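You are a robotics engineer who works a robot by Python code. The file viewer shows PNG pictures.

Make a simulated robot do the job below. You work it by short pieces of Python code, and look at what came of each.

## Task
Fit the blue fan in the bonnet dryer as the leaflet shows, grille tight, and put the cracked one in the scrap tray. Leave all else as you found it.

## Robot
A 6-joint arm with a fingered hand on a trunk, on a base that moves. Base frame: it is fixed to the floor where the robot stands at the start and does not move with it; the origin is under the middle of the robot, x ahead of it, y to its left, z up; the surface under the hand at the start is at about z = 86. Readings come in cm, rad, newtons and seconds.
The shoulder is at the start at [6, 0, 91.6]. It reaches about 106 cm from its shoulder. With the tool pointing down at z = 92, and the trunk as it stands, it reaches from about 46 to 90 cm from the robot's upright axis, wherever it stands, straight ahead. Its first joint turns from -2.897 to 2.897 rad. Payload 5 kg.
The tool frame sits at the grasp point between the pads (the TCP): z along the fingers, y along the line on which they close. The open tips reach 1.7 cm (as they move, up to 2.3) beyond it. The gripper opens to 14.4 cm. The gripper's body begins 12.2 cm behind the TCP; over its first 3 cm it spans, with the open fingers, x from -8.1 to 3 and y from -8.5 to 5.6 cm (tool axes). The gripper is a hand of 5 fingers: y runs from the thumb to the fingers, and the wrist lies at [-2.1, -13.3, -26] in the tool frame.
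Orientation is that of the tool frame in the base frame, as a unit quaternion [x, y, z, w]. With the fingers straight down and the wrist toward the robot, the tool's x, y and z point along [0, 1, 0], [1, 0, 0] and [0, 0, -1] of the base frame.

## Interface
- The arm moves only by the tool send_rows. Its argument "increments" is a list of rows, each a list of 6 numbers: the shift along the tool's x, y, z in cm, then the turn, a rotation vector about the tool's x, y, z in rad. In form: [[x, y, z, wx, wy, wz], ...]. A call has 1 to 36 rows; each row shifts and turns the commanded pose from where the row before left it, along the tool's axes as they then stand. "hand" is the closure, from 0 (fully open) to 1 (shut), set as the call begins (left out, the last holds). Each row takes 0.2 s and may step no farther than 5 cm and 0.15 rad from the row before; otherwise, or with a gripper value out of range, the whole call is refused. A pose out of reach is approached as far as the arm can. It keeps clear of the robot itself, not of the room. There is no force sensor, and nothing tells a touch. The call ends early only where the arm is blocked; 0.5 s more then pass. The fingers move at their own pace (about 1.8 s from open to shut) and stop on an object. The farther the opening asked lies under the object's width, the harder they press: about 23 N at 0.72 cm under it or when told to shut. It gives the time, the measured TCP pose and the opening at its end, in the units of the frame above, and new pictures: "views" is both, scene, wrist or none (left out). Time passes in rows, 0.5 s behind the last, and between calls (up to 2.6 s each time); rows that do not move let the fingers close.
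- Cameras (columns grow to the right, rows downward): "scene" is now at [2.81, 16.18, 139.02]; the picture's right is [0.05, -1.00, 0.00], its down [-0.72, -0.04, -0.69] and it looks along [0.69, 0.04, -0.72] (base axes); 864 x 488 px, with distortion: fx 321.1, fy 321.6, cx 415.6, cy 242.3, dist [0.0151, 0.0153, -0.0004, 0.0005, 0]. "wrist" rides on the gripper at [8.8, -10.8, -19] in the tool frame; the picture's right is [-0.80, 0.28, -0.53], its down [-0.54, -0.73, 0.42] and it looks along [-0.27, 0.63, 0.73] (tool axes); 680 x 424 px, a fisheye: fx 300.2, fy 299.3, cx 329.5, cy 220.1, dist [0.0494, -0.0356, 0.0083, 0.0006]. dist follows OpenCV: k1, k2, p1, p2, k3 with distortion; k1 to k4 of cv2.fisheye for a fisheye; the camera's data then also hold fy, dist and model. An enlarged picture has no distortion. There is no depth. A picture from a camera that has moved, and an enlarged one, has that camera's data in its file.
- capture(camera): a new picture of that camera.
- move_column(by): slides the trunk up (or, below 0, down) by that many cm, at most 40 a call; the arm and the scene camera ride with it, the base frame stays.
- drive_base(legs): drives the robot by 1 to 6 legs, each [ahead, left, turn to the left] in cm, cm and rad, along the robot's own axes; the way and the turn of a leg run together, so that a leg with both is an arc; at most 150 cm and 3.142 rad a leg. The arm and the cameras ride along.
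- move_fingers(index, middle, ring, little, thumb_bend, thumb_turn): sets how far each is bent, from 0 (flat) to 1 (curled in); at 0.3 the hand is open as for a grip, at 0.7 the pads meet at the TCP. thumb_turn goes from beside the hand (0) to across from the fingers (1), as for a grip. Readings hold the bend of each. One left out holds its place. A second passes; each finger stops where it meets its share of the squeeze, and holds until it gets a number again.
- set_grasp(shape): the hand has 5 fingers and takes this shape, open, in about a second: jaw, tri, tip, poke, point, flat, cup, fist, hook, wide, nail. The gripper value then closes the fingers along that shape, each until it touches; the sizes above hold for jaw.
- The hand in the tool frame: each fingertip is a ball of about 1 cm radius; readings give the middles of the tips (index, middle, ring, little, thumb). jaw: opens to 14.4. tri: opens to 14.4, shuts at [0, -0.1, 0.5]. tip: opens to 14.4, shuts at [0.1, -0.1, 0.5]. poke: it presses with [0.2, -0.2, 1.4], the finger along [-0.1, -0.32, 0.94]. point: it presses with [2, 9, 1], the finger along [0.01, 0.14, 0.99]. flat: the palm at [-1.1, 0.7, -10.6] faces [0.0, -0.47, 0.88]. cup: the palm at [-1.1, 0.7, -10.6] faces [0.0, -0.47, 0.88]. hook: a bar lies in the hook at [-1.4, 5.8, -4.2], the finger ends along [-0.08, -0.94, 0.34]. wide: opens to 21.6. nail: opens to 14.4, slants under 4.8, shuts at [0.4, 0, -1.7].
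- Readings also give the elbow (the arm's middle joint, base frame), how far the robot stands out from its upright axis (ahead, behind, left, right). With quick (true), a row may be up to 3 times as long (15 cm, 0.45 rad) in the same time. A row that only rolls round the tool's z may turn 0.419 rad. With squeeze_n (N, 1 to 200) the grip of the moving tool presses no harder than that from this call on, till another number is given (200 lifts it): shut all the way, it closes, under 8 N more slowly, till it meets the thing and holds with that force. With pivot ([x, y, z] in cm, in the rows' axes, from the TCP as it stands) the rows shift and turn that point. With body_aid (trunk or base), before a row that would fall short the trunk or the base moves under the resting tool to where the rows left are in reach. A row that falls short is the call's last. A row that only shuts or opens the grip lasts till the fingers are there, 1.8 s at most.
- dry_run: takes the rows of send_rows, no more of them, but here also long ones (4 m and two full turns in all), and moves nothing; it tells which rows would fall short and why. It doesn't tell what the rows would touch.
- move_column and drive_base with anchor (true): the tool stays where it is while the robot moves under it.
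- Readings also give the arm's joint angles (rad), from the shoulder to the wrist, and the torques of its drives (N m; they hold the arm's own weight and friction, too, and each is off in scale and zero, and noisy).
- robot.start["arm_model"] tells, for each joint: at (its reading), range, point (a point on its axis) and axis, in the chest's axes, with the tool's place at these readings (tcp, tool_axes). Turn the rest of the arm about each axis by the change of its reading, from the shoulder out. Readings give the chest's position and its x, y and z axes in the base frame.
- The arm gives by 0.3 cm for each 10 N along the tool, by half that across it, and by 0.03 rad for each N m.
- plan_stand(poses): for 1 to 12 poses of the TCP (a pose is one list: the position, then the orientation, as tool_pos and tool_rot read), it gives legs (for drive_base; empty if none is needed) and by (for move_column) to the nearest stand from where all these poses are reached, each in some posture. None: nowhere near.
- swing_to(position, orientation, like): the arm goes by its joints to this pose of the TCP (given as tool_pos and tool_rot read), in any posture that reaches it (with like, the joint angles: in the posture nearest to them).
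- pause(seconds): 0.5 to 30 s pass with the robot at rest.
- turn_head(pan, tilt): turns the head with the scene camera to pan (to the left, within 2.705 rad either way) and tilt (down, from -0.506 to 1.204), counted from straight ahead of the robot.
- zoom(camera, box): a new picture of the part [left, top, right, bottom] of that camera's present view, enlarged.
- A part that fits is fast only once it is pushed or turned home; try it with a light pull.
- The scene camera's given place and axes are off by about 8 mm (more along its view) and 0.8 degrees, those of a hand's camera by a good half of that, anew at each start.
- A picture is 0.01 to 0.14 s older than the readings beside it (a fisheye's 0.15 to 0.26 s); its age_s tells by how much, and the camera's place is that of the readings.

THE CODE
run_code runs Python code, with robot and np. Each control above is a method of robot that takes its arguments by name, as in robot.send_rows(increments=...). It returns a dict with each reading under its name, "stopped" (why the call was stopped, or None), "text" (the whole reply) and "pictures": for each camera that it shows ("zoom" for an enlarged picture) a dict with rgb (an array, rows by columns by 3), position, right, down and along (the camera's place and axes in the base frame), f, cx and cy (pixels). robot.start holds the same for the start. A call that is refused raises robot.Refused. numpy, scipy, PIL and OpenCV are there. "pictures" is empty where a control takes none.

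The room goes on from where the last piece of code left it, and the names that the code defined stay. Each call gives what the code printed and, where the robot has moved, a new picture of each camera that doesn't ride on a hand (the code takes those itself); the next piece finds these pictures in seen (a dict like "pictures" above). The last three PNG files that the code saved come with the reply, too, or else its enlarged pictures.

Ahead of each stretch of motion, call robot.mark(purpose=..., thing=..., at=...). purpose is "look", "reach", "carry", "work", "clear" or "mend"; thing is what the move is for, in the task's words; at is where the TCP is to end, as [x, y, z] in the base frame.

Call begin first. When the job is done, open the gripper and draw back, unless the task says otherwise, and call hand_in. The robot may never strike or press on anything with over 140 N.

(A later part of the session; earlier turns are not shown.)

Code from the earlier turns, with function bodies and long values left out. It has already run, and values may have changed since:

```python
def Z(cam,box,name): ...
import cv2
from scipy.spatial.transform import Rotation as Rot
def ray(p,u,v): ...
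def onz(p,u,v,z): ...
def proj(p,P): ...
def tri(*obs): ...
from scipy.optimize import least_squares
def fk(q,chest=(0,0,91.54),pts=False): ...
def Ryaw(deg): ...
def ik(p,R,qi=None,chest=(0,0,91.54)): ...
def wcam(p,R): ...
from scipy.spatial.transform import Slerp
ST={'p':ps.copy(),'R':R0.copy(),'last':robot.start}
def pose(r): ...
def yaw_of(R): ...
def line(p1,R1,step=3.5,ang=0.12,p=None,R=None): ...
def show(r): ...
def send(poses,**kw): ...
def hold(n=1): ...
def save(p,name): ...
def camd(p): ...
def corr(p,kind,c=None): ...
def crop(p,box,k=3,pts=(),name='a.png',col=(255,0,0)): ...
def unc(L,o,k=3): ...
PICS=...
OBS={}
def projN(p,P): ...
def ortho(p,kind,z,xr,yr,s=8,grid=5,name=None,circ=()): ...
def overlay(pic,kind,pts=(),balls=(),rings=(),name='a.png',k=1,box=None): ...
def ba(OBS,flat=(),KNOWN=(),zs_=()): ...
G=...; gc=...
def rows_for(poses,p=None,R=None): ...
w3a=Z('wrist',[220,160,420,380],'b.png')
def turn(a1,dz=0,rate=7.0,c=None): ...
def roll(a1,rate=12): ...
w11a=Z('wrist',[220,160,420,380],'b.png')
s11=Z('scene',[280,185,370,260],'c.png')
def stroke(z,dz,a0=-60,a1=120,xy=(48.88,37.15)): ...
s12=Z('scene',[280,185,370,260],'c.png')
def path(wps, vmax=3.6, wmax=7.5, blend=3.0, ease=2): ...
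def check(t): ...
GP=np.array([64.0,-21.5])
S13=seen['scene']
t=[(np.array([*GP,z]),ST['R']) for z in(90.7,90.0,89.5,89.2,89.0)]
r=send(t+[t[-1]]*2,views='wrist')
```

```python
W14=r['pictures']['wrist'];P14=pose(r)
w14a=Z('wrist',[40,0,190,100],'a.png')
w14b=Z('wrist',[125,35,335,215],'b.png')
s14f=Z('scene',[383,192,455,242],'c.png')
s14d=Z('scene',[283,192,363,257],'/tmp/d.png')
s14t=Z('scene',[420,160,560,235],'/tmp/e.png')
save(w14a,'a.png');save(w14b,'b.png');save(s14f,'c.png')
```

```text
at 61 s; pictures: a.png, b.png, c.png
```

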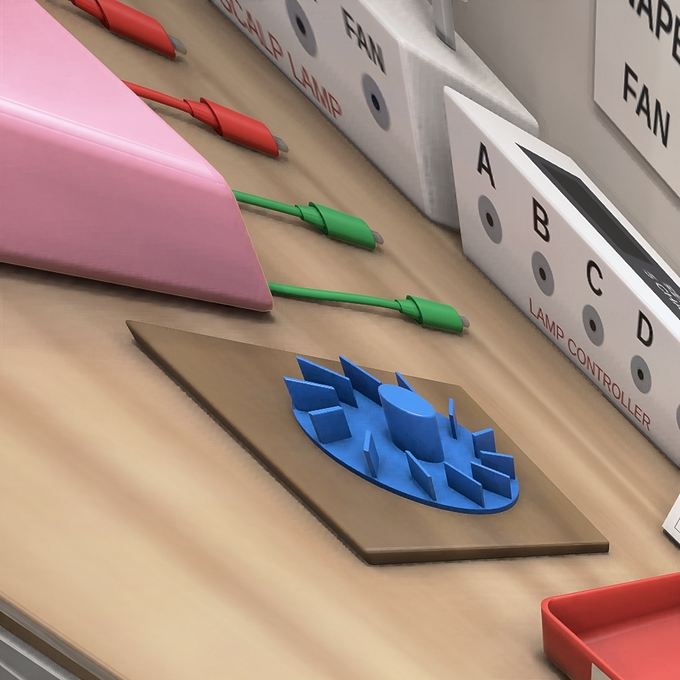

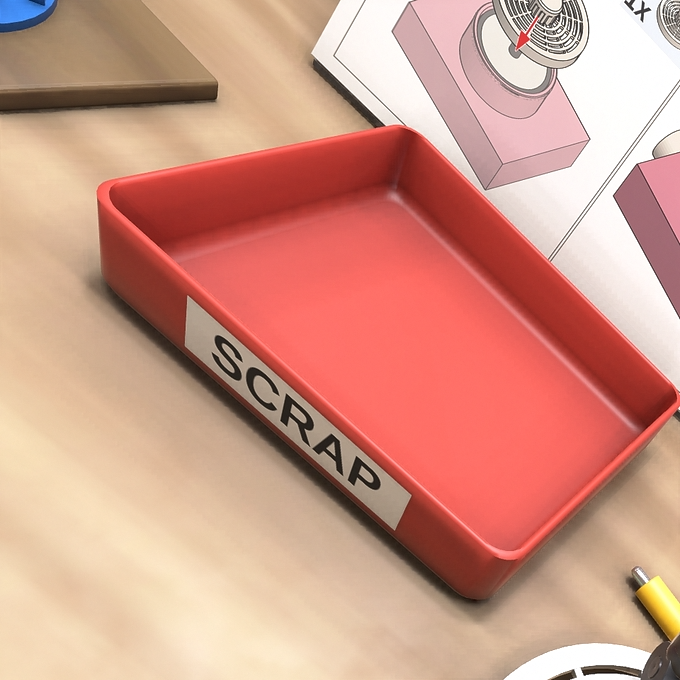

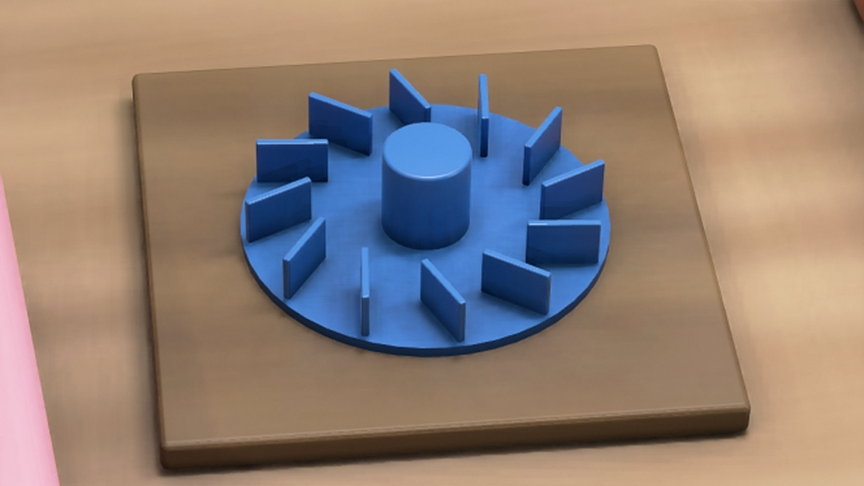

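View /tmp/d.png

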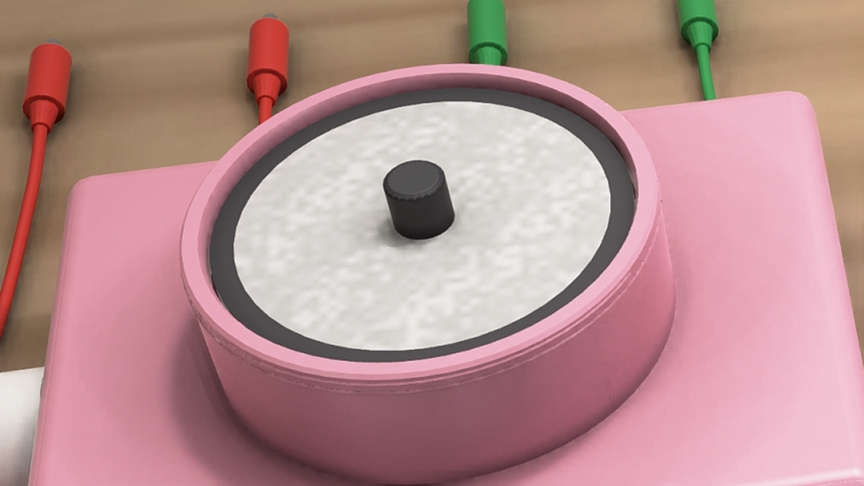

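View /tmp/e.png

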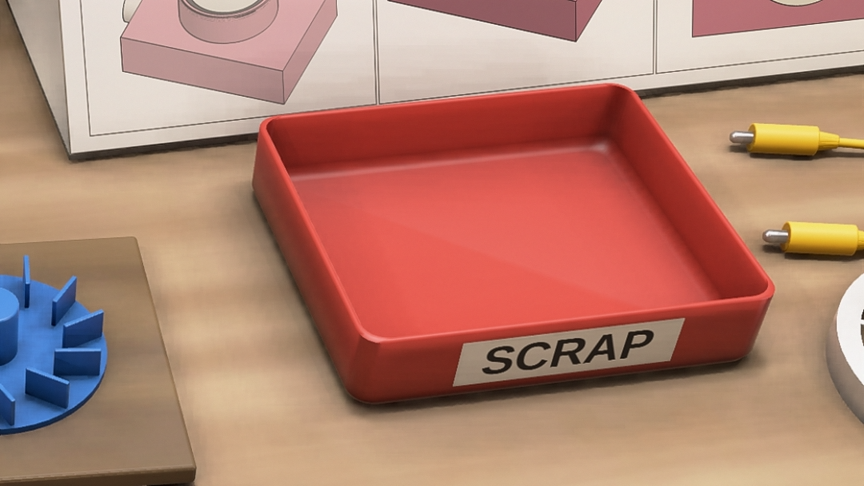

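```python
for n in('w1a','w1b','W1','zl1','w2a'): PICS.pop(n,None)
for n,k in dict(s14f='s',s14t='s',s14d='s',s13='s',s11='s',w14a='w',w14b='w',w3a='w',w11a='w').items(): PICS[n]=(globals()[n],k)
O2={k:[o for o in v if o[0] in PICS] for k,v in OBS.items() if k[:2]=='sp'}
uvG=projN(corr(w3a,'w'),G)
for uv in [(274,190),(203,229),(157,315),(163,423),(226,524),(318,571)]:
    k=np.argmin(np.linalg.norm(uvG-uv,axis=1));O2['sp%d'%k].append(('w3a',*uv))
A=[(265,200),(195,243),(152,331),(162,440),(227,538),(322,580),(410,559)]
B=[(402,89),(208,241),(243,299),(314,334),(417,338),(519,301),(586,246),(601,180),(569,126),(308,119)]
q11=[]
for i,uv in enumerate(A):
    P=onz(corr(w11a,'w'),*uv,96.0);d=[np.linalg.norm(onz(corr(s11,'s'),*b,96.0)-P) for b in B]
    if min(d)<1.2: O2['q%d'%i]=[('w11a',*uv),('s11',*B[int(np.argmin(d))])];q11.append('q%d'%i)
O2.update(bBL=[('z3',216,136),('s14f',134,76),('W0',284,218),('w14a',461,386)],bBR=[('z3',588,116),('s14f',655,45),('w14a',608,543),('w14b',217,83)],
 bFL=[('z3',235,403),('s14f',163,445),('W0',264,291),('w14a',127,321)],bFR=[('z3',655,375),('s14f',748,406),('w14a',371,550)],
 hub=[('z3',425,186),('s14f',428,150),('W0',319,263),('w14a',406,401),('w3a',384,12)],
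 l1=[('s14t',462,343),('w14b',187,295)],l2=[('s14t',686,318),('w14b',411,494)],l3=[('s14t',671,360),('w14b',396,531)],l4=[('s14t',453,386),('w14b',184,345)],
 yt=[('s14t',764,237),('w14b',636,570)],dc=[('s14t',283,103),('w14b',486,190)],
 red1=[('s13',92,82),('z2',341,21),('w14a',185,50)],red2=[('s13',280,59),('z2',443,61),('w14a',286,149),('w11a',616,621)],
 grn1=[('s13',466,38),('z2',531,98),('w14a',381,241)],grn2=[('s13',643,17),('z2',609,131),('w14a',467,324)])
FL2=[['sp%d'%k for k in range(12)],q11,['bBL','bBR','bFL','bFR'],['red1','red2','grn1','grn2','yt'],['l1','l2']]
X=ba(O2,FL2)
G=np.array([X['sp%d'%k] for k in range(12)]);gc=G.mean(0);print(gc,np.linalg.norm(G-gc,axis=1).mean())
for k,v in X.items():
    if k[:2]!='sp':print(k,v)
p,R=pose(robot.start); 
```

```text
rms 0.5519800394601494 s [0.22 0.32 0.26] [-0.24  0.08 -1.02] w [-0.19 -0.14 -0.54] [-0.22  0.19 -0.13] sd [0.08 0.09 0.38]
s [  2.81  16.18 139.02] [ 0.01 -0.01  0.02] [-0.02 -0.01 -0.01]
s [  2.87  16.01 139.04] [-0.01  0.02 -0.02] [-0.02 -0.   -0.01]
s [  2.91  16.01 139.03] [-0.    0.01  0.  ] [-0.04 -0.01  0.02]
s [  2.92  16.22 139.01] [ 0.01 -0.01 -0.  ] [ 0.08  0.02 -0.02]
w [ 36.98  33.83 128.32] [-0.01  0.03 -0.01] [-0.07 -0.03 -0.06]
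w [ 46.67  23.11 117.21] [0.   0.   0.01] [-0.02  0.03  0.03]
w [ 50.43 -18.18 108.3 ] [-0.   -0.    0.01] [-0.07  0.01  0.03]
w [ 50.95  50.81 116.91] [ 0.   -0.03 -0.01] [ 0.18  0.02 -0.02]
[48.91 36.91 95.74] 5.770685461703185
q0 [43.42 38.17 96.13]
q1 [43.56 35.23 96.11]
q2 [45.17 32.66 96.14]
q3 [47.72 31.29 96.13]
q4 [50.72 31.42 96.12]
q5 [53.23 32.98 96.12]
bBL [67.14 26.37 86.53]
bBR [69.51 12.68 86.54]
bFL [53.55 24.01 86.54]
bFR [56.01 10.34 86.52]
hub [61.49 18.34 89.25]
l1 [61.21  0.31 88.76]
l2 [63.38 -8.45 88.79]
l3 [63.43 -8.5  86.58]
l4 [61.18  0.28 86.6 ]
yt [ 72.09 -14.    86.32]
dc [78.88  6.21 87.24]
red1 [65.74 56.1  86.32]
red2 [67.73 49.18 86.33]
grn1 [69.71 42.14 86.32]
grn2 [71.67 35.23 86.33]
at 61 s; pictures: none, as the robot has not moved
```

```python
def fitcirc(obs,x0,fix={}):
    # obs: list of (pic,kind,[uv]); horizontal circle x,y,z,r
    free=[i for i in range(4) if i not in fix]
    def full(v):
        x=np.array(x0,float);x[free]=v
        for i in fix:x[i]=fix[i]
        return x
    def res(v):
        x=full(v);return np.concatenate([[np.linalg.norm(onz(corr(p,k),u,w,x[2])[:2]-x[:2])-x[3] for u,w in L] for p,k,L in obs])
    s=least_squares(res,np.array(x0,float)[free]);return full(s.x),round(float(np.sqrt(np.mean(s.fun**2))),3)
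col_out=[(180,250),(205,180),(270,118),(360,75),(460,64),(560,85),(635,130),(660,195),(635,258),(560,323),(480,360),(385,377),(280,362),(205,315)]
fil_white=[(234,250),(260,188),(330,130),(440,102),(540,115),(600,160),(611,205),(580,270),(500,326),(390,350),(290,327),(245,288)]
for z in(95.2,95.4,95.6): print('collar',fitcirc([(s14d,'s',col_out)],[49,37,z,6],{2:z}))
for z in(94.4,94.7,95.0): print('filter',fitcirc([(s14d,'s',fil_white)],[49,37,z,5],{2:z}))
cs=corr(s14d,'s')
for z in(95.8,96.1,96.4): print('knobtop',onz(cs,414,178,z),np.linalg.norm(onz(cs,383,183,z)-onz(cs,446,177,z)))
for z in(94.4,94.7,95.0): print('knobbase',onz(cs,423,215,z))
cf=corr(s14f,'s')
disc=[(240,215),(250,262),(300,316),(370,343),(430,348),(500,338),(570,298),(604,245),(610,215),(560,135),(500,112),(450,104)]
print('disc',fitcirc([(s14f,'s',disc)],[61.5,18.3,86.8,4],{0:61.49}))
print('hub dia',np.linalg.norm(onz(cf,383,158,89.1)-onz(cf,472,156,89.1)))
# blade corners seen in both views
cw=corr(w14a,'w')
for a,b in [((365,299),(None)),((365,249),None),((599,224),None),((528,223),None),((462,304),None),((424,261),None)]:
    for z in(88.0,88.3): P=onz(cf,*a,z);print(a,z,P,np.linalg.norm(P[:2]-X['hub'][:2]).round(2),projN(cw,P))
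print('blade foot',onz(cf,598,265,86.8),onz(cf,527,261,86.8),onz(cf,365,335,86.8))
crop(w14a,(270,340,540,530),3,[],'a.png')
```

```text
collar (array([49.02, 37.05, 95.2 ,  6.14]), 0.078)
collar (array([48.8 , 36.95, 95.4 ,  6.12]), 0.078)
collar (array([48.59, 36.85, 95.6 ,  6.09]), 0.078)
filter (array([49.53, 37.24, 94.4 ,  4.93]), 0.038)
filter (array([49.21, 37.09, 94.7 ,  4.9 ]), 0.038)
filter (array([48.9 , 36.95, 95.  ,  4.87]), 0.037)
knobtop [49.59 37.27 95.8 ] 1.6352345988819876
knobtop [49.26 37.12 96.1 ] 1.623780635604973
knobtop [48.93 36.97 96.4 ] 1.6123266723279654
knobbase [49.66 37.33 94.4 ]
knobbase [49.35 37.18 94.7 ]
knobbase [49.03 37.04 95.  ]
disc (array([61.49, 18.37, 87.08,  4.63]), 0.075)
hub dia 2.175522761861622
(365, 299) 88.0 [57.45 19.56 88.  ] 4.22 [294.68 385.95]
(365, 299) 88.3 [57.13 19.53 88.3 ] 4.53 [282.04 376.27]
(365, 249) 88.0 [59.22 19.69 88.  ] 2.64 [343.62 396.14]
(365, 249) 88.3 [58.89 19.66 88.3 ] 2.92 [332.41 387.16]
(599, 224) 88.0 [60.59 14.06 88.  ] 4.38 [436.92 482.25]
(599, 224) 88.3 [60.25 14.07 88.3 ] 4.45 [427.46 474.83]
(528, 223) 88.0 [60.49 15.79 88.  ] 2.74 [416.6  457.87]
(528, 223) 88.3 [60.15 15.79 88.3 ] 2.89 [406.83 450.09]
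(462, 304) 88.0 [57.46 17.25 88.  ] 4.18 [321.05 421.04]
(462, 304) 88.3 [57.14 17.24 88.3 ] 4.5 [308.81 411.91]
(424, 261) 88.0 [58.91 18.24 88.  ] 2.59 [350.66 415.03]
(424, 261) 88.3 [58.57 18.22 88.3 ] 2.92 [339.43 406.23]
blade foot [60.43 14.01 86.8 ] [60.44 15.76 86.8 ] [57.47 19.55 86.8 ]
at 61 s; pictures: a.png
```

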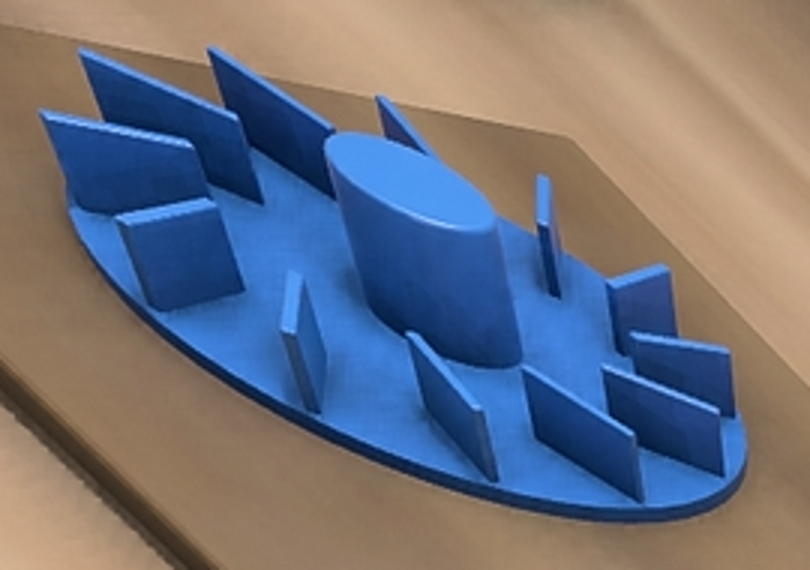

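```python
GPm=P14[0].copy();GPc=ST['p'].copy()
robot.mark(purpose='clear',thing='grille',at=[*GP,93])
send(hold(2)+line([*GP,92.5],ST['R'],step=1.8),hand=0.62)
DC=np.array([48.95,37.02])
t=path([([62,-16,98],32),([50,32,102],72),([*DC,99.3],75)],blend=3)
check(t)
robot.mark(purpose='reach',thing='filter',at=[*DC,96.45])
r=send(t+[t[-1]]*4,hand=0.76,views='wrist')
save(r['pictures']['wrist'],'a.png');P15=pose(r)
w15=Z('wrist',[220,180,420,380],'b.png')
s15=Z('scene',[283,182,363,247],'c.png')
```

```text
t 64.1 stop None pos [ 63.79 -21.47  92.42] yaw 24.7 z-axis [-0.002, -0.003, -1.0] w 4.24 cmd-meas [ 0.21 -0.03  0.08]
 tips [[1.24, 3.08, 0.61], [-1.24, 3.35, 0.56], [-3.53, -0.93, -8.65], [-5.14, -0.94, -9.53], [0.01, -2.94, 0.36]] bend [0.58, 0.57, 0.99, 1.0, 0.59, 1.0]
 q [0.559, 0.295, 0.0, 1.511, 0.284, 1.223, -1.569] tau [-1.51, -28.09, -0.83, -20.74, 2.05, 0.17, 0.18] chest [0.03, 0.03, 91.42]
20 rows; every row is in reach
fingertips at the last pose, as now bent (base frame): [[48.7, 40.5, 98.5], [51.2, 40.1, 98.6], [52.1, 35.3, 107.7], [53.7, 34.7, 108.6], [48.1, 34.0, 98.7]]
t 69.8 stop None pos [49.13 37.   99.18] yaw 74.9 z-axis [0.0, 0.0, -1.0] w 3.42 cmd-meas [-0.18  0.02  0.12]
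 tips [[1.19, 2.65, 0.59], [-1.33, 2.69, 0.49], [-3.53, -0.95, -7.9], [-5.13, -1.19, -8.82], [0.09, -2.88, 0.39]] bend [0.6, 0.6, 0.95, 0.96, 0.61, 1.0]
 q [-0.513, 0.073, 0.0, 1.623, 0.195, 1.203, -1.307] tau [-2.03, -23.24, -0.78, -20.72, 1.98, -0.44, 0.18] chest [0.07, 0.02, 91.56]
at 70 s; pictures: scene, a.png, b.png, c.png
```

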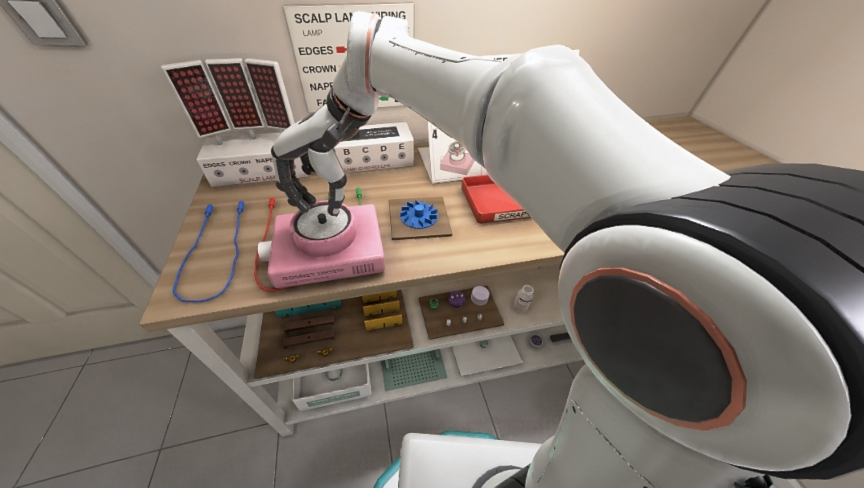

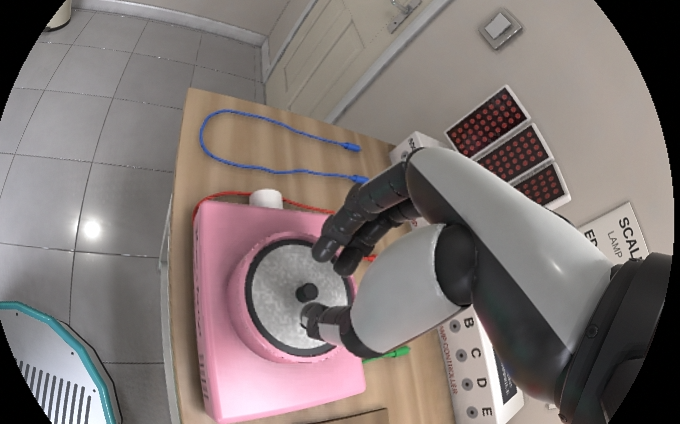

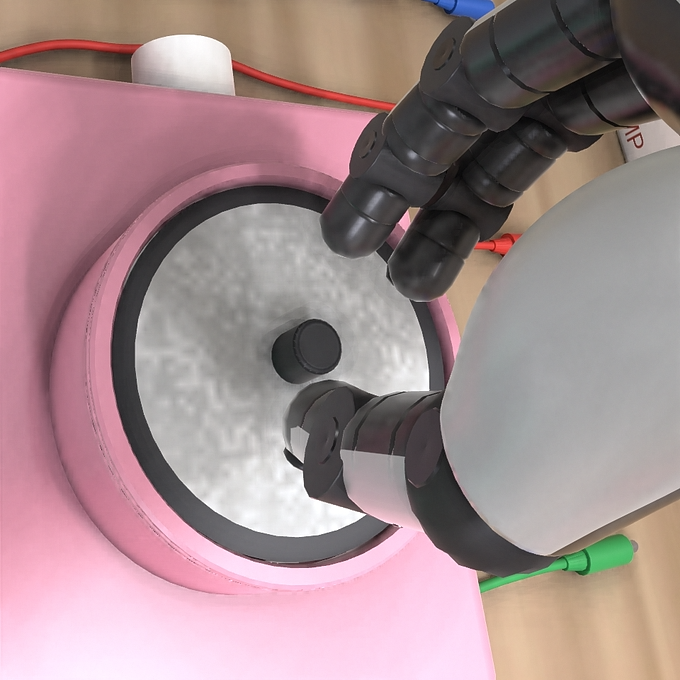

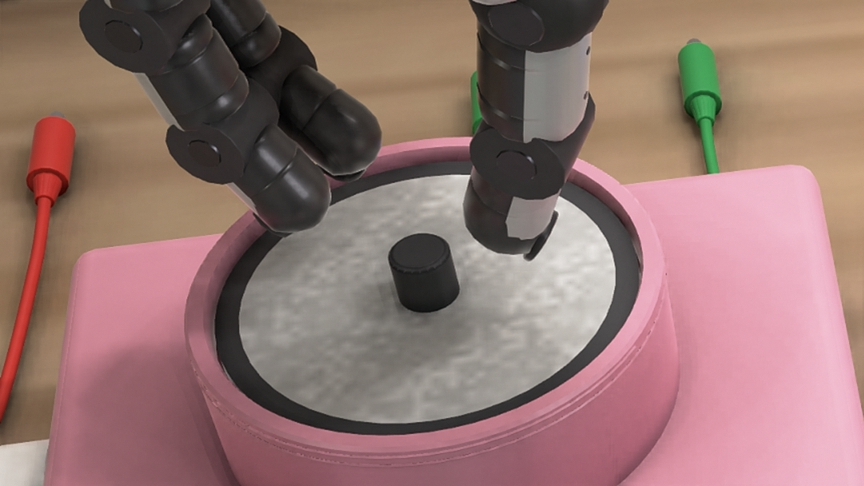

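```python
cw,cs=corr(w15,'w'),corr(s15,'s')
print('knob top',tri((cw,319,346),(cs,419,252)))
ww=[(135,348),(146,295),(175,246),(220,212),(265,203),(305,208),(145,410),(180,475),(230,520),(290,537),(345,528),(428,375)]
def edge_refine(pic,L,cen,half=6):
    g=cv2.GaussianBlur(cv2.cvtColor(pic['rgb'],cv2.COLOR_RGB2GRAY).astype(np.float32),(0,0),0.8);out=[]
    for uv in L:
        uv=np.array(uv,float);n=uv-cen;n/=np.linalg.norm(n);s=np.arange(-half,half+.01,.25)
        pts=(uv+s[:,None]*n).astype(np.float32);v=cv2.remap(g,pts[:,0][None],pts[:,1][None],cv2.INTER_LINEAR)[0]
        k=np.argmax(np.abs(np.gradient(v)));out.append(tuple(pts[k]))
    return out
ww=edge_refine(w15,ww,np.array([285,365]))
sw=edge_refine(s14d,fil_white,np.array([422,226]))
print('white',fitcirc([(w15,'w',ww),(s14d,'s',sw)],[49,37,95,5]))
wc=[(88,340),(100,290),(135,230),(190,180),(260,162),(320,170),(95,420),(130,495),(190,555),(250,583),(300,587),(360,570)]
print('collar',fitcirc([(w15,'w',wc),(s14d,'s',col_out)],[49,37,95.3,6]))
p,R=P15;tips=[p+R@np.array(t) for t in ST['last']['fingertips']]
overlay(w15,'w',[],[(tips[i],0.9) for i in(0,1,4)],[],'a.png',2,(230,150,530,500))
overlay(s15,'s',[],[(tips[i],0.9) for i in(0,1,4)],[],'b.png',2,(200,50,650,350))
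```

```text
knob top (array([49.26, 37.06, 96.08]), [0.06, 0.06])
white (array([49.15, 37.03, 94.75,  4.92]), 0.048)
collar (array([49.02, 36.97, 95.22,  6.15]), 0.087)
at 70 s; pictures: a.png, b.png
```

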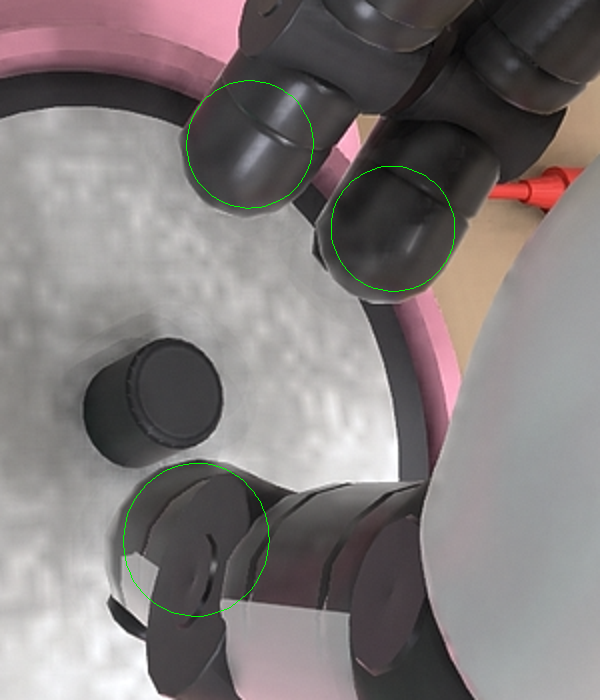

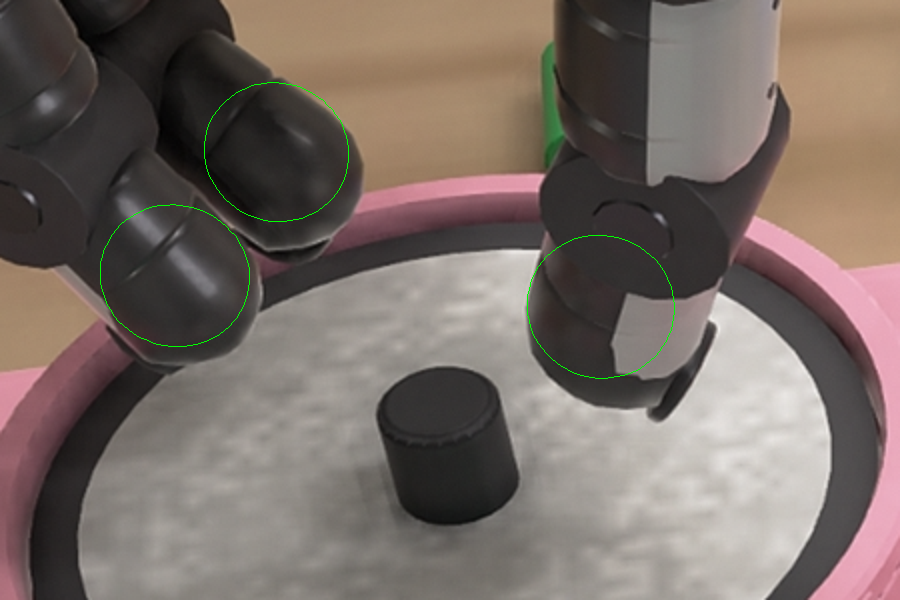

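```python
tg=ST['p']+np.array([0.0,-0.08,-2.8])
robot.mark(purpose='reach',thing='filter',at=tg.tolist())
t=[(ST['p']+(tg-ST['p'])*s,ST['R']) for s in(0.4,0.75,0.92,1)]
r=send(t,hand=0.8)
r=send(hold(7),hand=1.0,squeeze_n=14,views='wrist');P16=pose(r);C16=ST['p'].copy()
w16=Z('wrist',[220,180,420,380],'b.png')
s16=Z('scene',[283,182,363,247],'c.png')
```

```text
t 71.1 stop None pos [49.07 36.99 96.79] yaw 74.9 z-axis [0.0, 0.0, -1.0] w 2.9 cmd-meas [-0.12 -0.05 -0.29]
 tips [[1.23, 2.3, 0.54], [-1.18, 2.36, 0.46], [-3.47, -1.05, -7.79], [-5.22, -1.04, -8.81], [-0.01, -2.26, 0.35]] bend [0.63, 0.62, 0.95, 0.96, 0.62, 1.0]
 q [-0.513, 0.079, 0.0, 1.677, 0.236, 1.141, -1.323] tau [-2.07, -17.9, -0.79, -14.9, 0.65, -0.06, 0.04] chest [0.05, 0.01, 91.57]
t 73.0 stop None pos [49.03 36.81 96.87] yaw 74.9 z-axis [-0.001, -0.006, -1.0] w 0.42 cmd-meas [-0.08  0.13 -0.37]
 tips [[1.3, 1.6, 0.67], [-1.35, 1.07, 0.35], [-3.45, -1.03, -8.22], [-5.09, -1.09, -9.11], [-0.02, -1.18, 0.45]] bend [0.67, 0.7, 0.97, 0.98, 0.69, 1.0]
 q [-0.513, 0.079, 0.0, 1.674, 0.227, 1.147, -1.319] tau [-3.43, -17.44, -0.81, -15.44, 1.56, -0.68, 0.11] chest [0.03, -0.02, 91.56]
at 73 s; pictures: scene, b.png, c.png
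```

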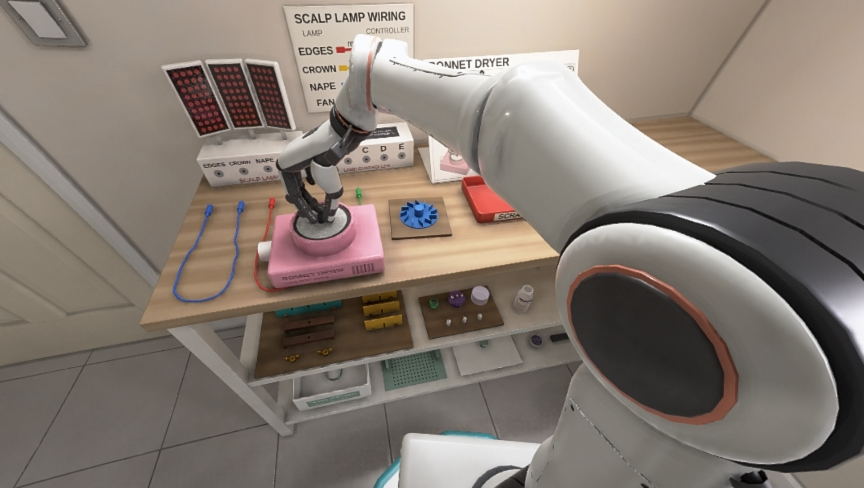

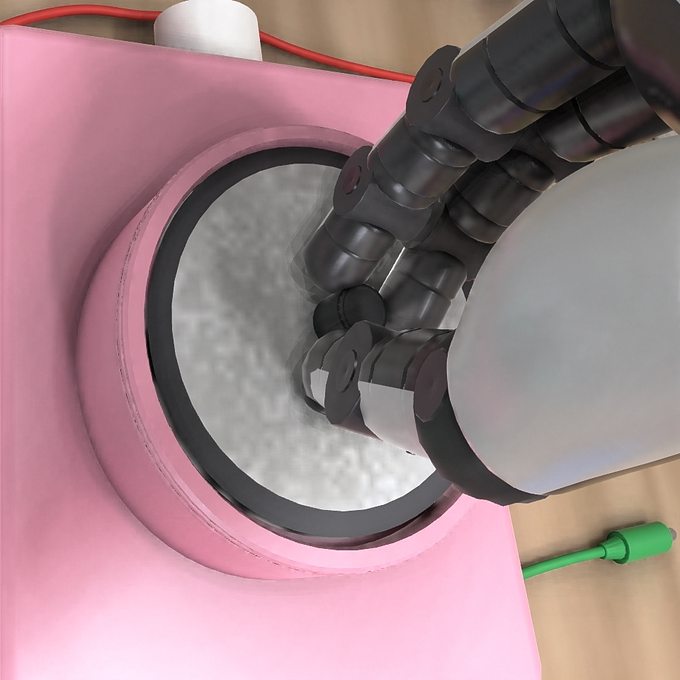

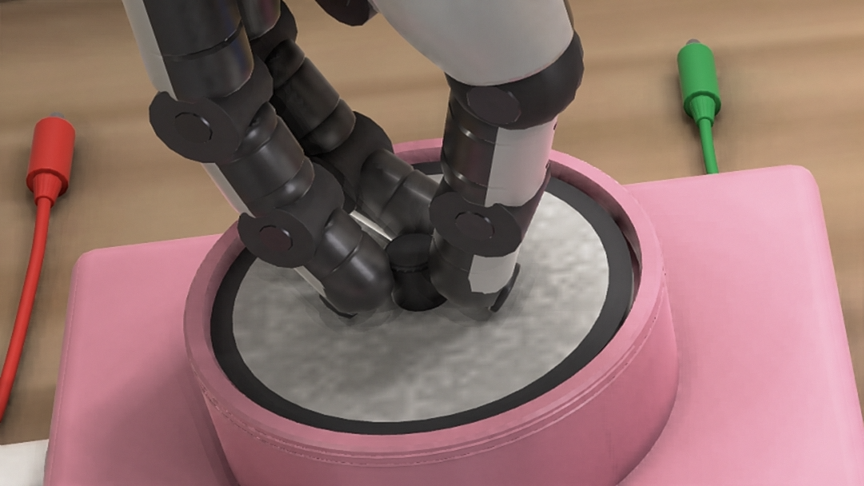

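```python
robot.mark(purpose='carry',thing='filter',at=[55.3,1,88])
t=[(C16+[0,0,z],ST['R']) for z in(0.3,0.7,1.3,2.1,3.0,3.6)]
r=send(t+[t[-1]]*3,views='wrist');P17=pose(r)
w17=Z('wrist',[220,180,420,380],'b.png')
s17=Z('scene',[283,182,363,247],'c.png')
```

```text
t 74.9 stop None pos [48.92 36.85 99.94] yaw 74.9 z-axis [0.0, 0.0, -1.0] w 0.37 cmd-meas [0.03 0.09 0.16]
 tips [[1.15, 1.42, 0.67], [-1.35, 1.07, 0.35], [-3.5, -0.63, -9.31], [-5.22, -0.8, -10.04], [-0.02, -1.18, 0.45]] bend [0.66, 0.7, 1.0, 1.0, 0.7, 1.0]
 q [-0.515, 0.07, 0.0, 1.611, 0.183, 1.222, -1.3] tau [-2.43, -22.56, -0.76, -21.04, 1.93, -0.46, 0.2] chest [0.07, 0.03, 91.56]
at 75 s; pictures: scene, b.png, c.png
```

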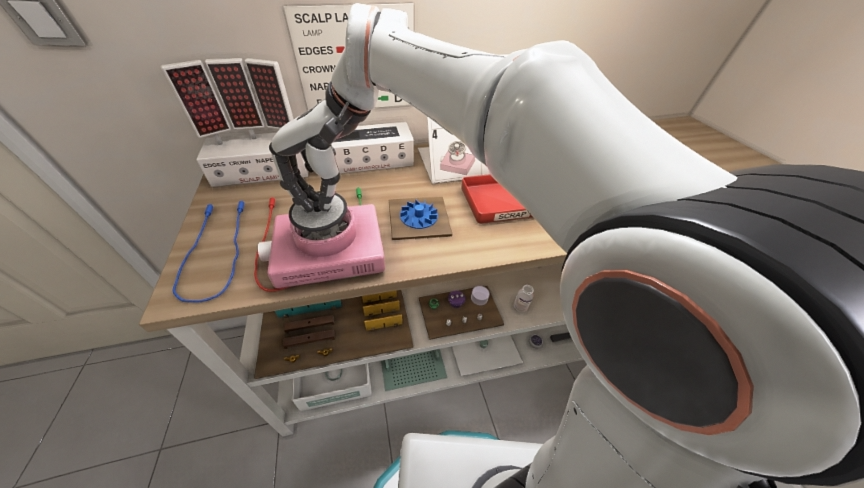

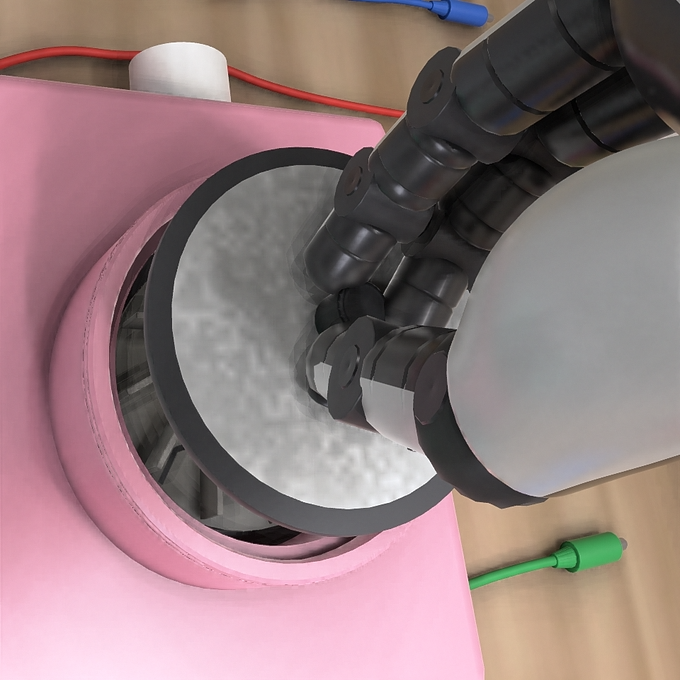

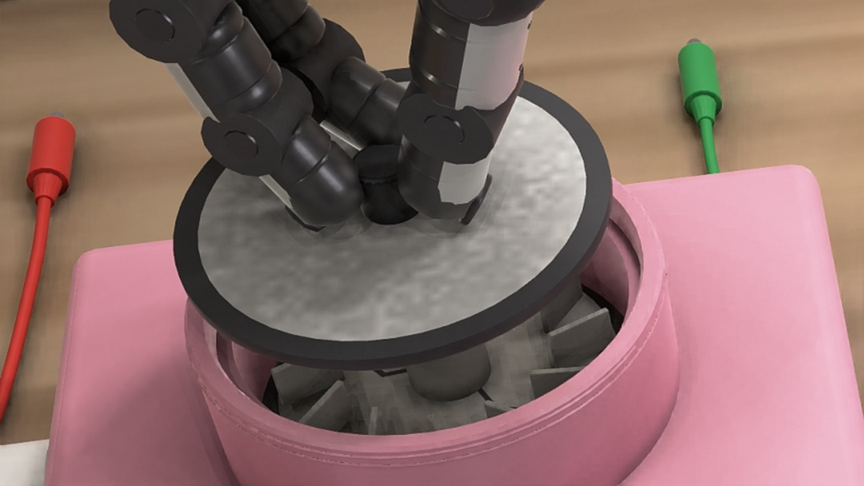

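```python
Sx=Z('scene',[380,190,560,300],'a.png')
ortho(S13,'s',85.72,(40,80),(-35,30),14,5,'b.png',[(53.6,4.0,5.55)])
ortho(W14,'w',85.72,(40,80),(-35,30),14,5,'c.png',[(53.6,4.0,5.55)])
```

```text
at 75 s; pictures: a.png, b.png, c.png
```

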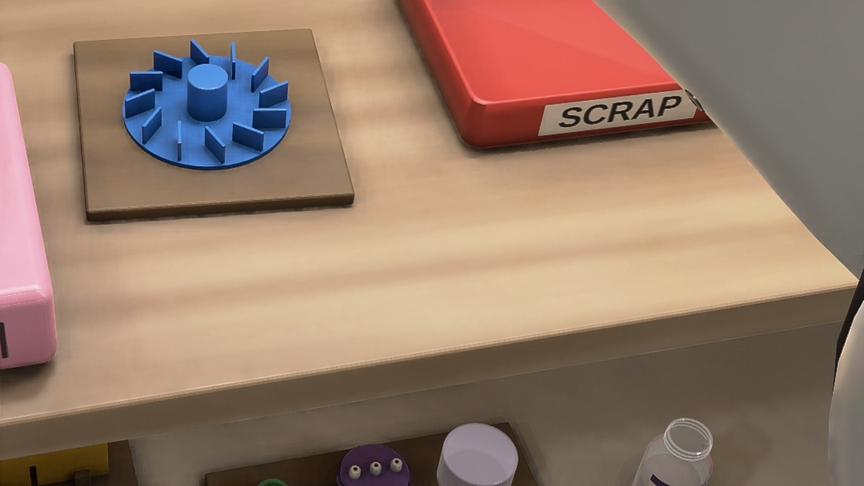

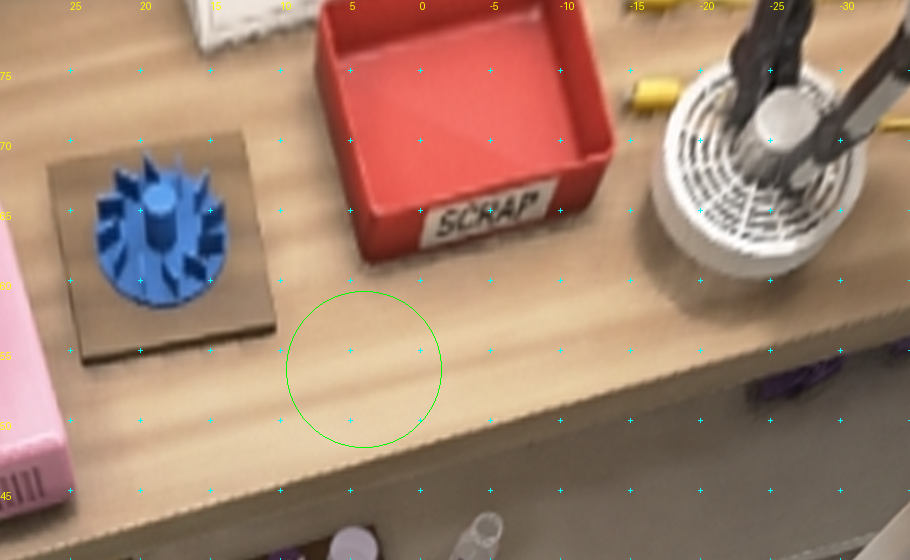

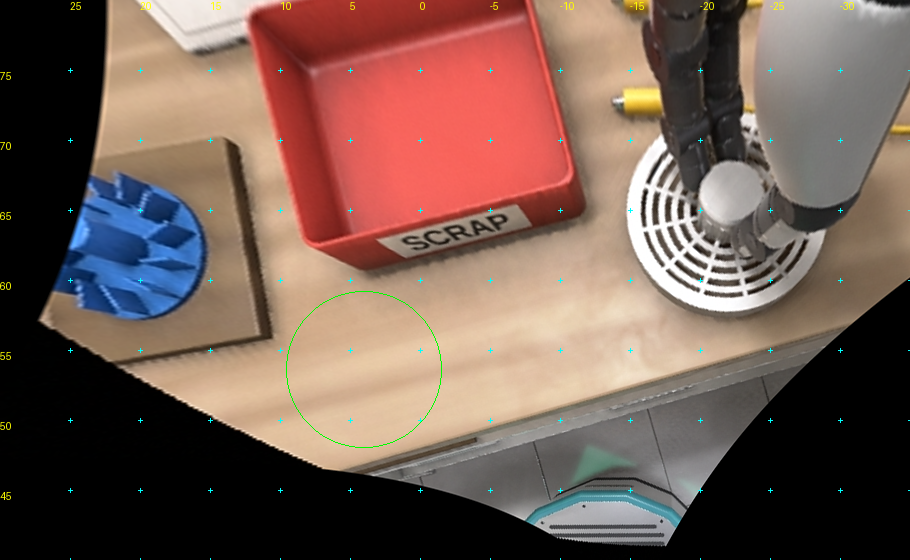

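```python
FP=np.array([53.85,3.2])
t=path([([51.5,20,99.5],68),([*FP,94.5],60),([*FP,89.2],60)],blend=3,vmax=3.2)
t+=[(np.array([*FP,z]),Ryaw(60)) for z in(88.7,88.3,88.05)]
check(t)
robot.mark(purpose='carry',thing='filter',at=[*FP,88.1])
r=send(t+[t[-1]]*3,views='wrist');P18=pose(r)
w18=Z('wrist',[220,180,420,380],'b.png')
s18=Z('scene',[283,192,363,257],'c.png')
```

```text
18 rows; every row is in reach
fingertips at the last pose, as now bent (base frame): [[53.4, 5.1, 87.3], [55.3, 3.4, 87.5], [56.4, 1.0, 97.2], [57.8, -0.1, 97.9], [53.1, 2.2, 87.5]]
t 79.2 stop None pos [53.73  3.1  88.17] yaw 59.9 z-axis [-0.003, -0.003, -1.0] w 0.44 cmd-meas [ 0.12  0.1  -0.12]
 tips [[1.36, 1.41, 0.54], [-1.26, 1.04, 0.49], [-3.5, -0.63, -9.31], [-5.22, -0.8, -10.04], [-0.02, -1.18, 0.45]] bend [0.67, 0.7, 1.0, 1.0, 0.69, 1.0]
 q [0.218, 0.021, 0.0, 1.955, 0.365, 1.257, -1.936] tau [-2.83, -16.16, -0.7, -16.19, 1.69, 0.22, 0.09] chest [0.03, -0.06, 91.62]
at 79 s; pictures: scene, b.png, c.png
```

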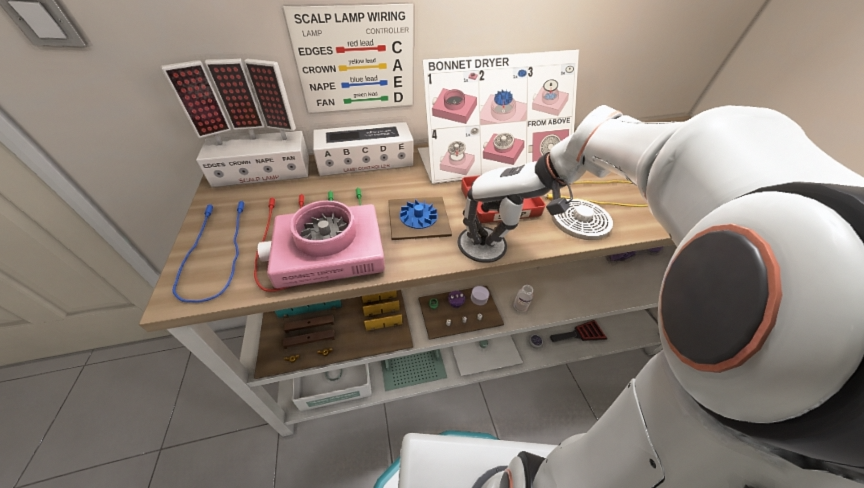

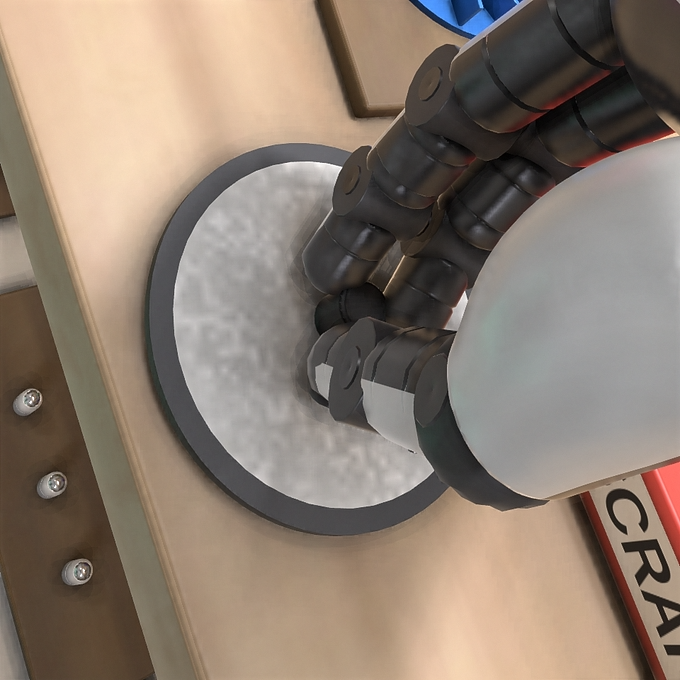

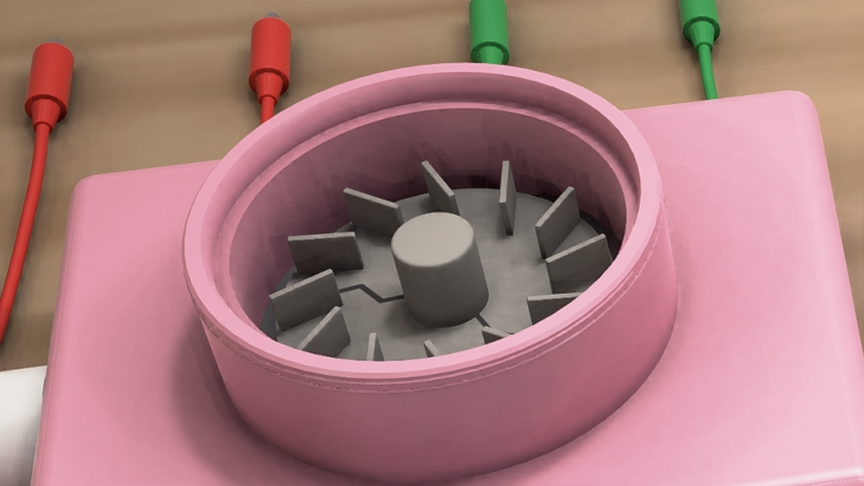

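```python
s18h=Z('scene',[452,215,516,251],'a.png')
w18h=Z('wrist',[295,235,375,335],'b.png')
crop(s17,(260,100,520,260),3,[],'c.png')
print(camd(s18h),camd(w18h))
```

```text
{'position': array([  2.8 ,  16.09, 139.03]), 'right': array([ 0.05, -1.  ,  0.  ]), 'down': array([-0.72, -0.04, -0.7 ]), 'along': array([ 0.69,  0.04, -0.72]), 'f': 4345.4, 'cx': -492.3, 'cy': 368.9, 'age_s': 0.04} {'position': array([ 40.76,  -1.87, 107.31]), 'right': array([ 0.83, -0.15,  0.53]), 'down': array([ 0.1 , -0.9 , -0.42]), 'along': array([ 0.55,  0.41, -0.73]), 'f': 1921.8, 'cx': 302.5, 'cy': -96.3, 'age_s': 0.253}
at 79 s; pictures: a.png, b.png, c.png
```

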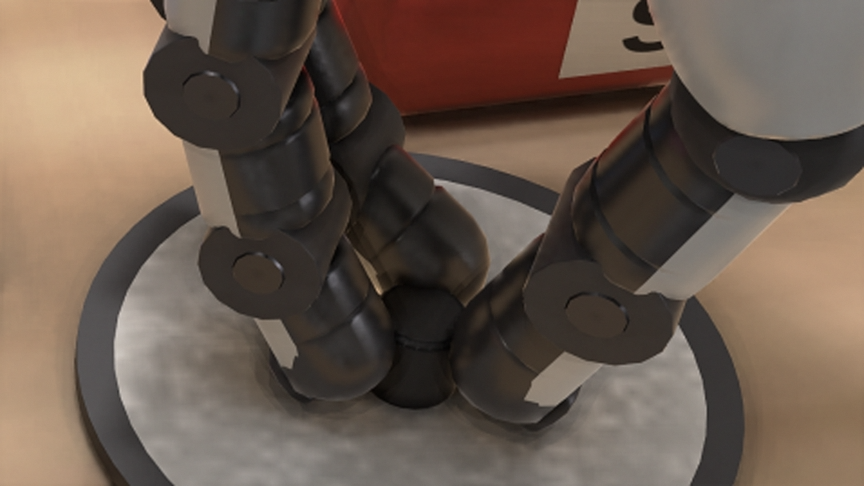

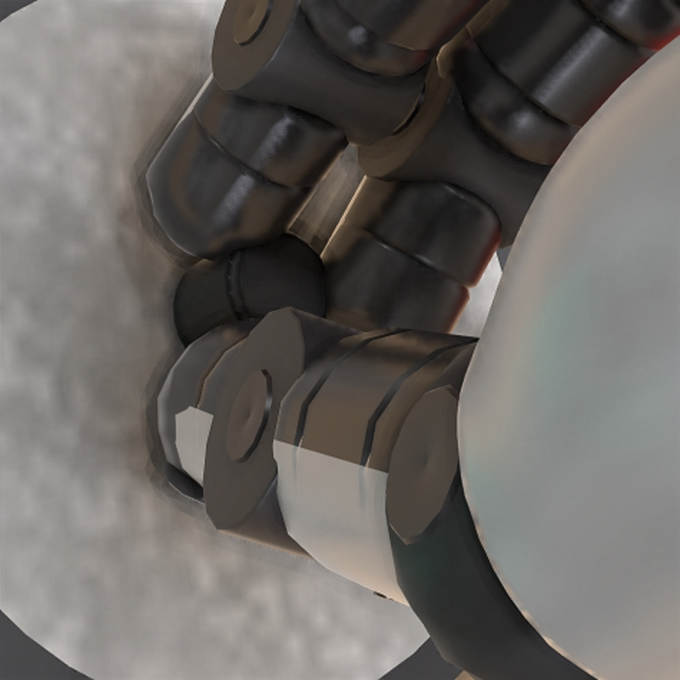

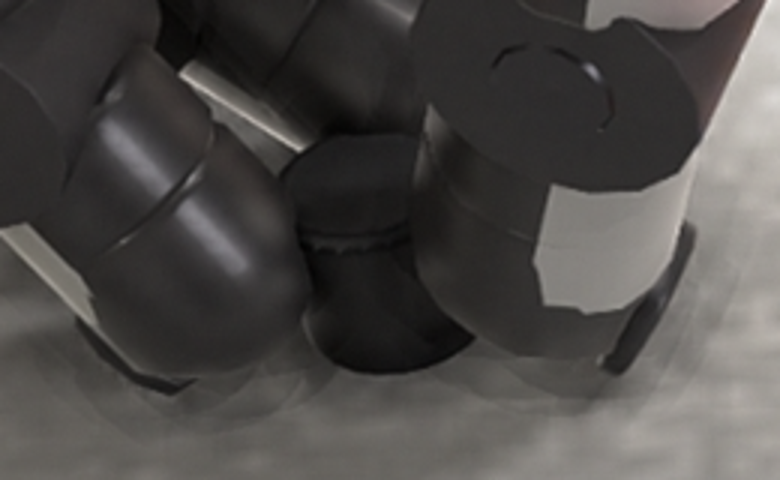

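```python
p,R=P18
cs,cw=corr(s18h,'s'),corr(w18h,'w')
for n,a,b in [('index',(337,346),(222,185)),('thumb',(517,360),(250,410)),('knobtop',(421,315),(280,288)),('thumbnail corner',(527,430),(168,466))]:
    P,e=tri((cs,*a),(cw,*b));print(n,P,e,'tool',R.T@(P-p))
print('white',fitcirc([(w18,'w',edge_refine(w18,[(174,310),(190,235),(240,180),(300,161),(190,400),(240,465),(320,504),(390,501)],np.array([320,335]))),(s18h,'s',edge_refine(s18h,[(114,350),(135,275),(185,225),(135,430),(170,470),(707,410),(695,465),(680,335),(500,195)],np.array([410,380])))],[53.8,3.6,86.1,4.9]))
c18=corr(s18,'s')
for z in(93.2,93.4,93.6,93.8): print('old hub top',onz(c18,433,238,z))
def blades(c,z,cen,inner,outer):
    o=[]
    for a,b in zip(inner,outer):
        A,B=onz(c,*a,z)[:2]-cen,onz(c,*b,z)[:2]-cen
        o.append([np.linalg.norm(A),np.degrees(np.arctan2(A[1],A[0]))%30,np.linalg.norm(B),np.degrees(np.arctan2(B[1],B[0]))%30])
    o=np.array(o);print(o.T);return o
blades(corr(s14f,'s'),88.24,X['hub'][:2],[(365,250),(425,261),(484,253),(528,223),(543,184),(527,148),(484,118),(428,105),(371,116),(327,141),(308,179),(324,219)],[(365,299),(462,304),(550,275),(599,224),(603,161),(560,108),(483,75),(392,70),(310,94),(258,142),(247,203),(286,260)])
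for z in(92.5,92.7): 
    blades(c18,z,onz(c18,433,238,z+1.0)[:2],[(503,203),(453,195),(398,205),(354,234),(331,271),(337,308),(537,226),(547,262),(528,298)],[(506,161),(424,162),(344,189),(289,238),(271,297),(297,347),(572,187),(605,235),(583,294)])
```

```text
index [53.34  4.87 87.5 ] [0.03, 0.03] tool [1.23 1.34 0.66]
thumb [53.2   1.97 87.59] [0.06, 0.06] tool [-0.11 -1.24  0.59]
knobtop [53.87  3.48 87.75] [0.01, 0.01] tool [0.07 0.4  0.42]
thumbnail corner [52.73  1.61 86.36] [0.01, 0.01] tool [ 0.11 -1.78  1.81]
white (array([53.88,  3.47, 86.36,  4.89]), 0.016)
old hub top [49.99 37.45 93.2 ]
old hub top [49.78 37.35 93.4 ]
old hub top [49.57 37.26 93.6 ]
old hub top [49.37 37.16 93.8 ]
[[ 2.89  2.86  2.89  2.86  2.87  2.87  2.92  3.02  2.9   2.92  2.91  2.85]
 [ 2.83  2.82  2.09  3.38  3.95  2.39  3.6   2.62  2.07  1.39  1.65  2.6 ]
 [ 4.47  4.43  4.42  4.43  4.48  4.5   4.49  4.49  4.49  4.45  4.46  4.43]
 [14.49 14.43 15.35 14.62 15.41 14.75 14.61 14.71 14.48 14.07 14.26 14.11]]
[[ 2.85  2.87  2.93  2.89  2.95  3.    2.89  2.92  2.94]
 [ 7.12  7.67  8.25  9.27  9.59  9.26  7.55  6.64  7.91]
 [ 4.47  4.46  4.53  4.51  4.52  4.52  4.51  4.53  4.25]
 [20.27 20.71 21.1  20.84 21.02 19.34 20.02 19.95 18.74]]
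[[ 2.84  2.86  2.93  2.88  2.93  2.98  2.87  2.91  2.92]
 [ 7.2   7.7   8.23  9.2   9.5   9.17  7.65  6.73  7.97]
 [ 4.45  4.44  4.51  4.49  4.5   4.5   4.49  4.51  4.23]
 [20.31 20.72 21.07 20.79 20.95 19.29 20.08 20.01 18.79]]
at 79 s; pictures: none, as the robot has not moved
```

```python
FPc=ST['p'].copy()
robot.mark(purpose='clear',thing='filter',at=[*FP,91])
r=send(hold(3),hand=0.82)
assert r['width']>1.8
t=path([([*FP,93],60),([51.5,19,100],72),([49.0,36.9,100.5],84),([49.0,36.9,97.6],84)],blend=2.5)
check(t)
robot.mark(purpose='reach',thing='cracked fan',at=[49.0,36.9,94.4])
r=send(t+[t[-1]]*4,hand=0.865,views='wrist');P19=pose(r)
w19=Z('wrist',[220,180,420,380],'b.png')
s19=Z('scene',[283,182,363,247],'c.png')
```

```text
t 81.1 stop None pos [53.81  3.2  88.14] yaw 59.9 z-axis [-0.001, -0.002, -1.0] w 2.96 cmd-meas [ 0.04  0.   -0.09]
 tips [[1.18, 2.42, 0.53], [-1.26, 2.13, 0.41], [-3.54, -0.97, -8.09], [-5.12, -1.17, -8.92], [0.09, -1.92, 0.3]] bend [0.63, 0.65, 0.96, 0.97, 0.63, 1.0]
 q [0.216, 0.021, 0.0, 1.957, 0.368, 1.253, -1.936] tau [-0.99, -17.35, -0.85, -16.65, 1.29, 0.46, 0.1] chest [0.06, -0.05, 91.61]
15 rows; every row is in reach
fingertips at the last pose, as now bent (base frame): [[48.1, 39.5, 96.9], [50.5, 38.8, 97.0], [52.4, 35.6, 105.5], [54.0, 35.3, 106.4], [48.7, 35.1, 97.1]]
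t 85.1 stop None pos [48.82 37.01 97.59] yaw 83.6 z-axis [0.0, 0.0, -1.0] w 2.02 cmd-meas [ 0.18 -0.11  0.01]
 tips [[1.14, 1.99, 0.64], [-1.26, 1.9, 0.65], [-3.48, -1.04, -7.91], [-5.17, -1.09, -8.76], [0.02, -2.13, 0.49]] bend [0.65, 0.65, 0.95, 0.96, 0.64, 1.0]
 q [-0.494, 0.124, 0.0, 1.604, 0.234, 1.281, -1.513] tau [-2.24, -24.14, -0.87, -20.39, 2.15, 0.02, 0.19] chest [0.09, 0.07, 91.51]
at 85 s; pictures: scene, b.png, c.png
```

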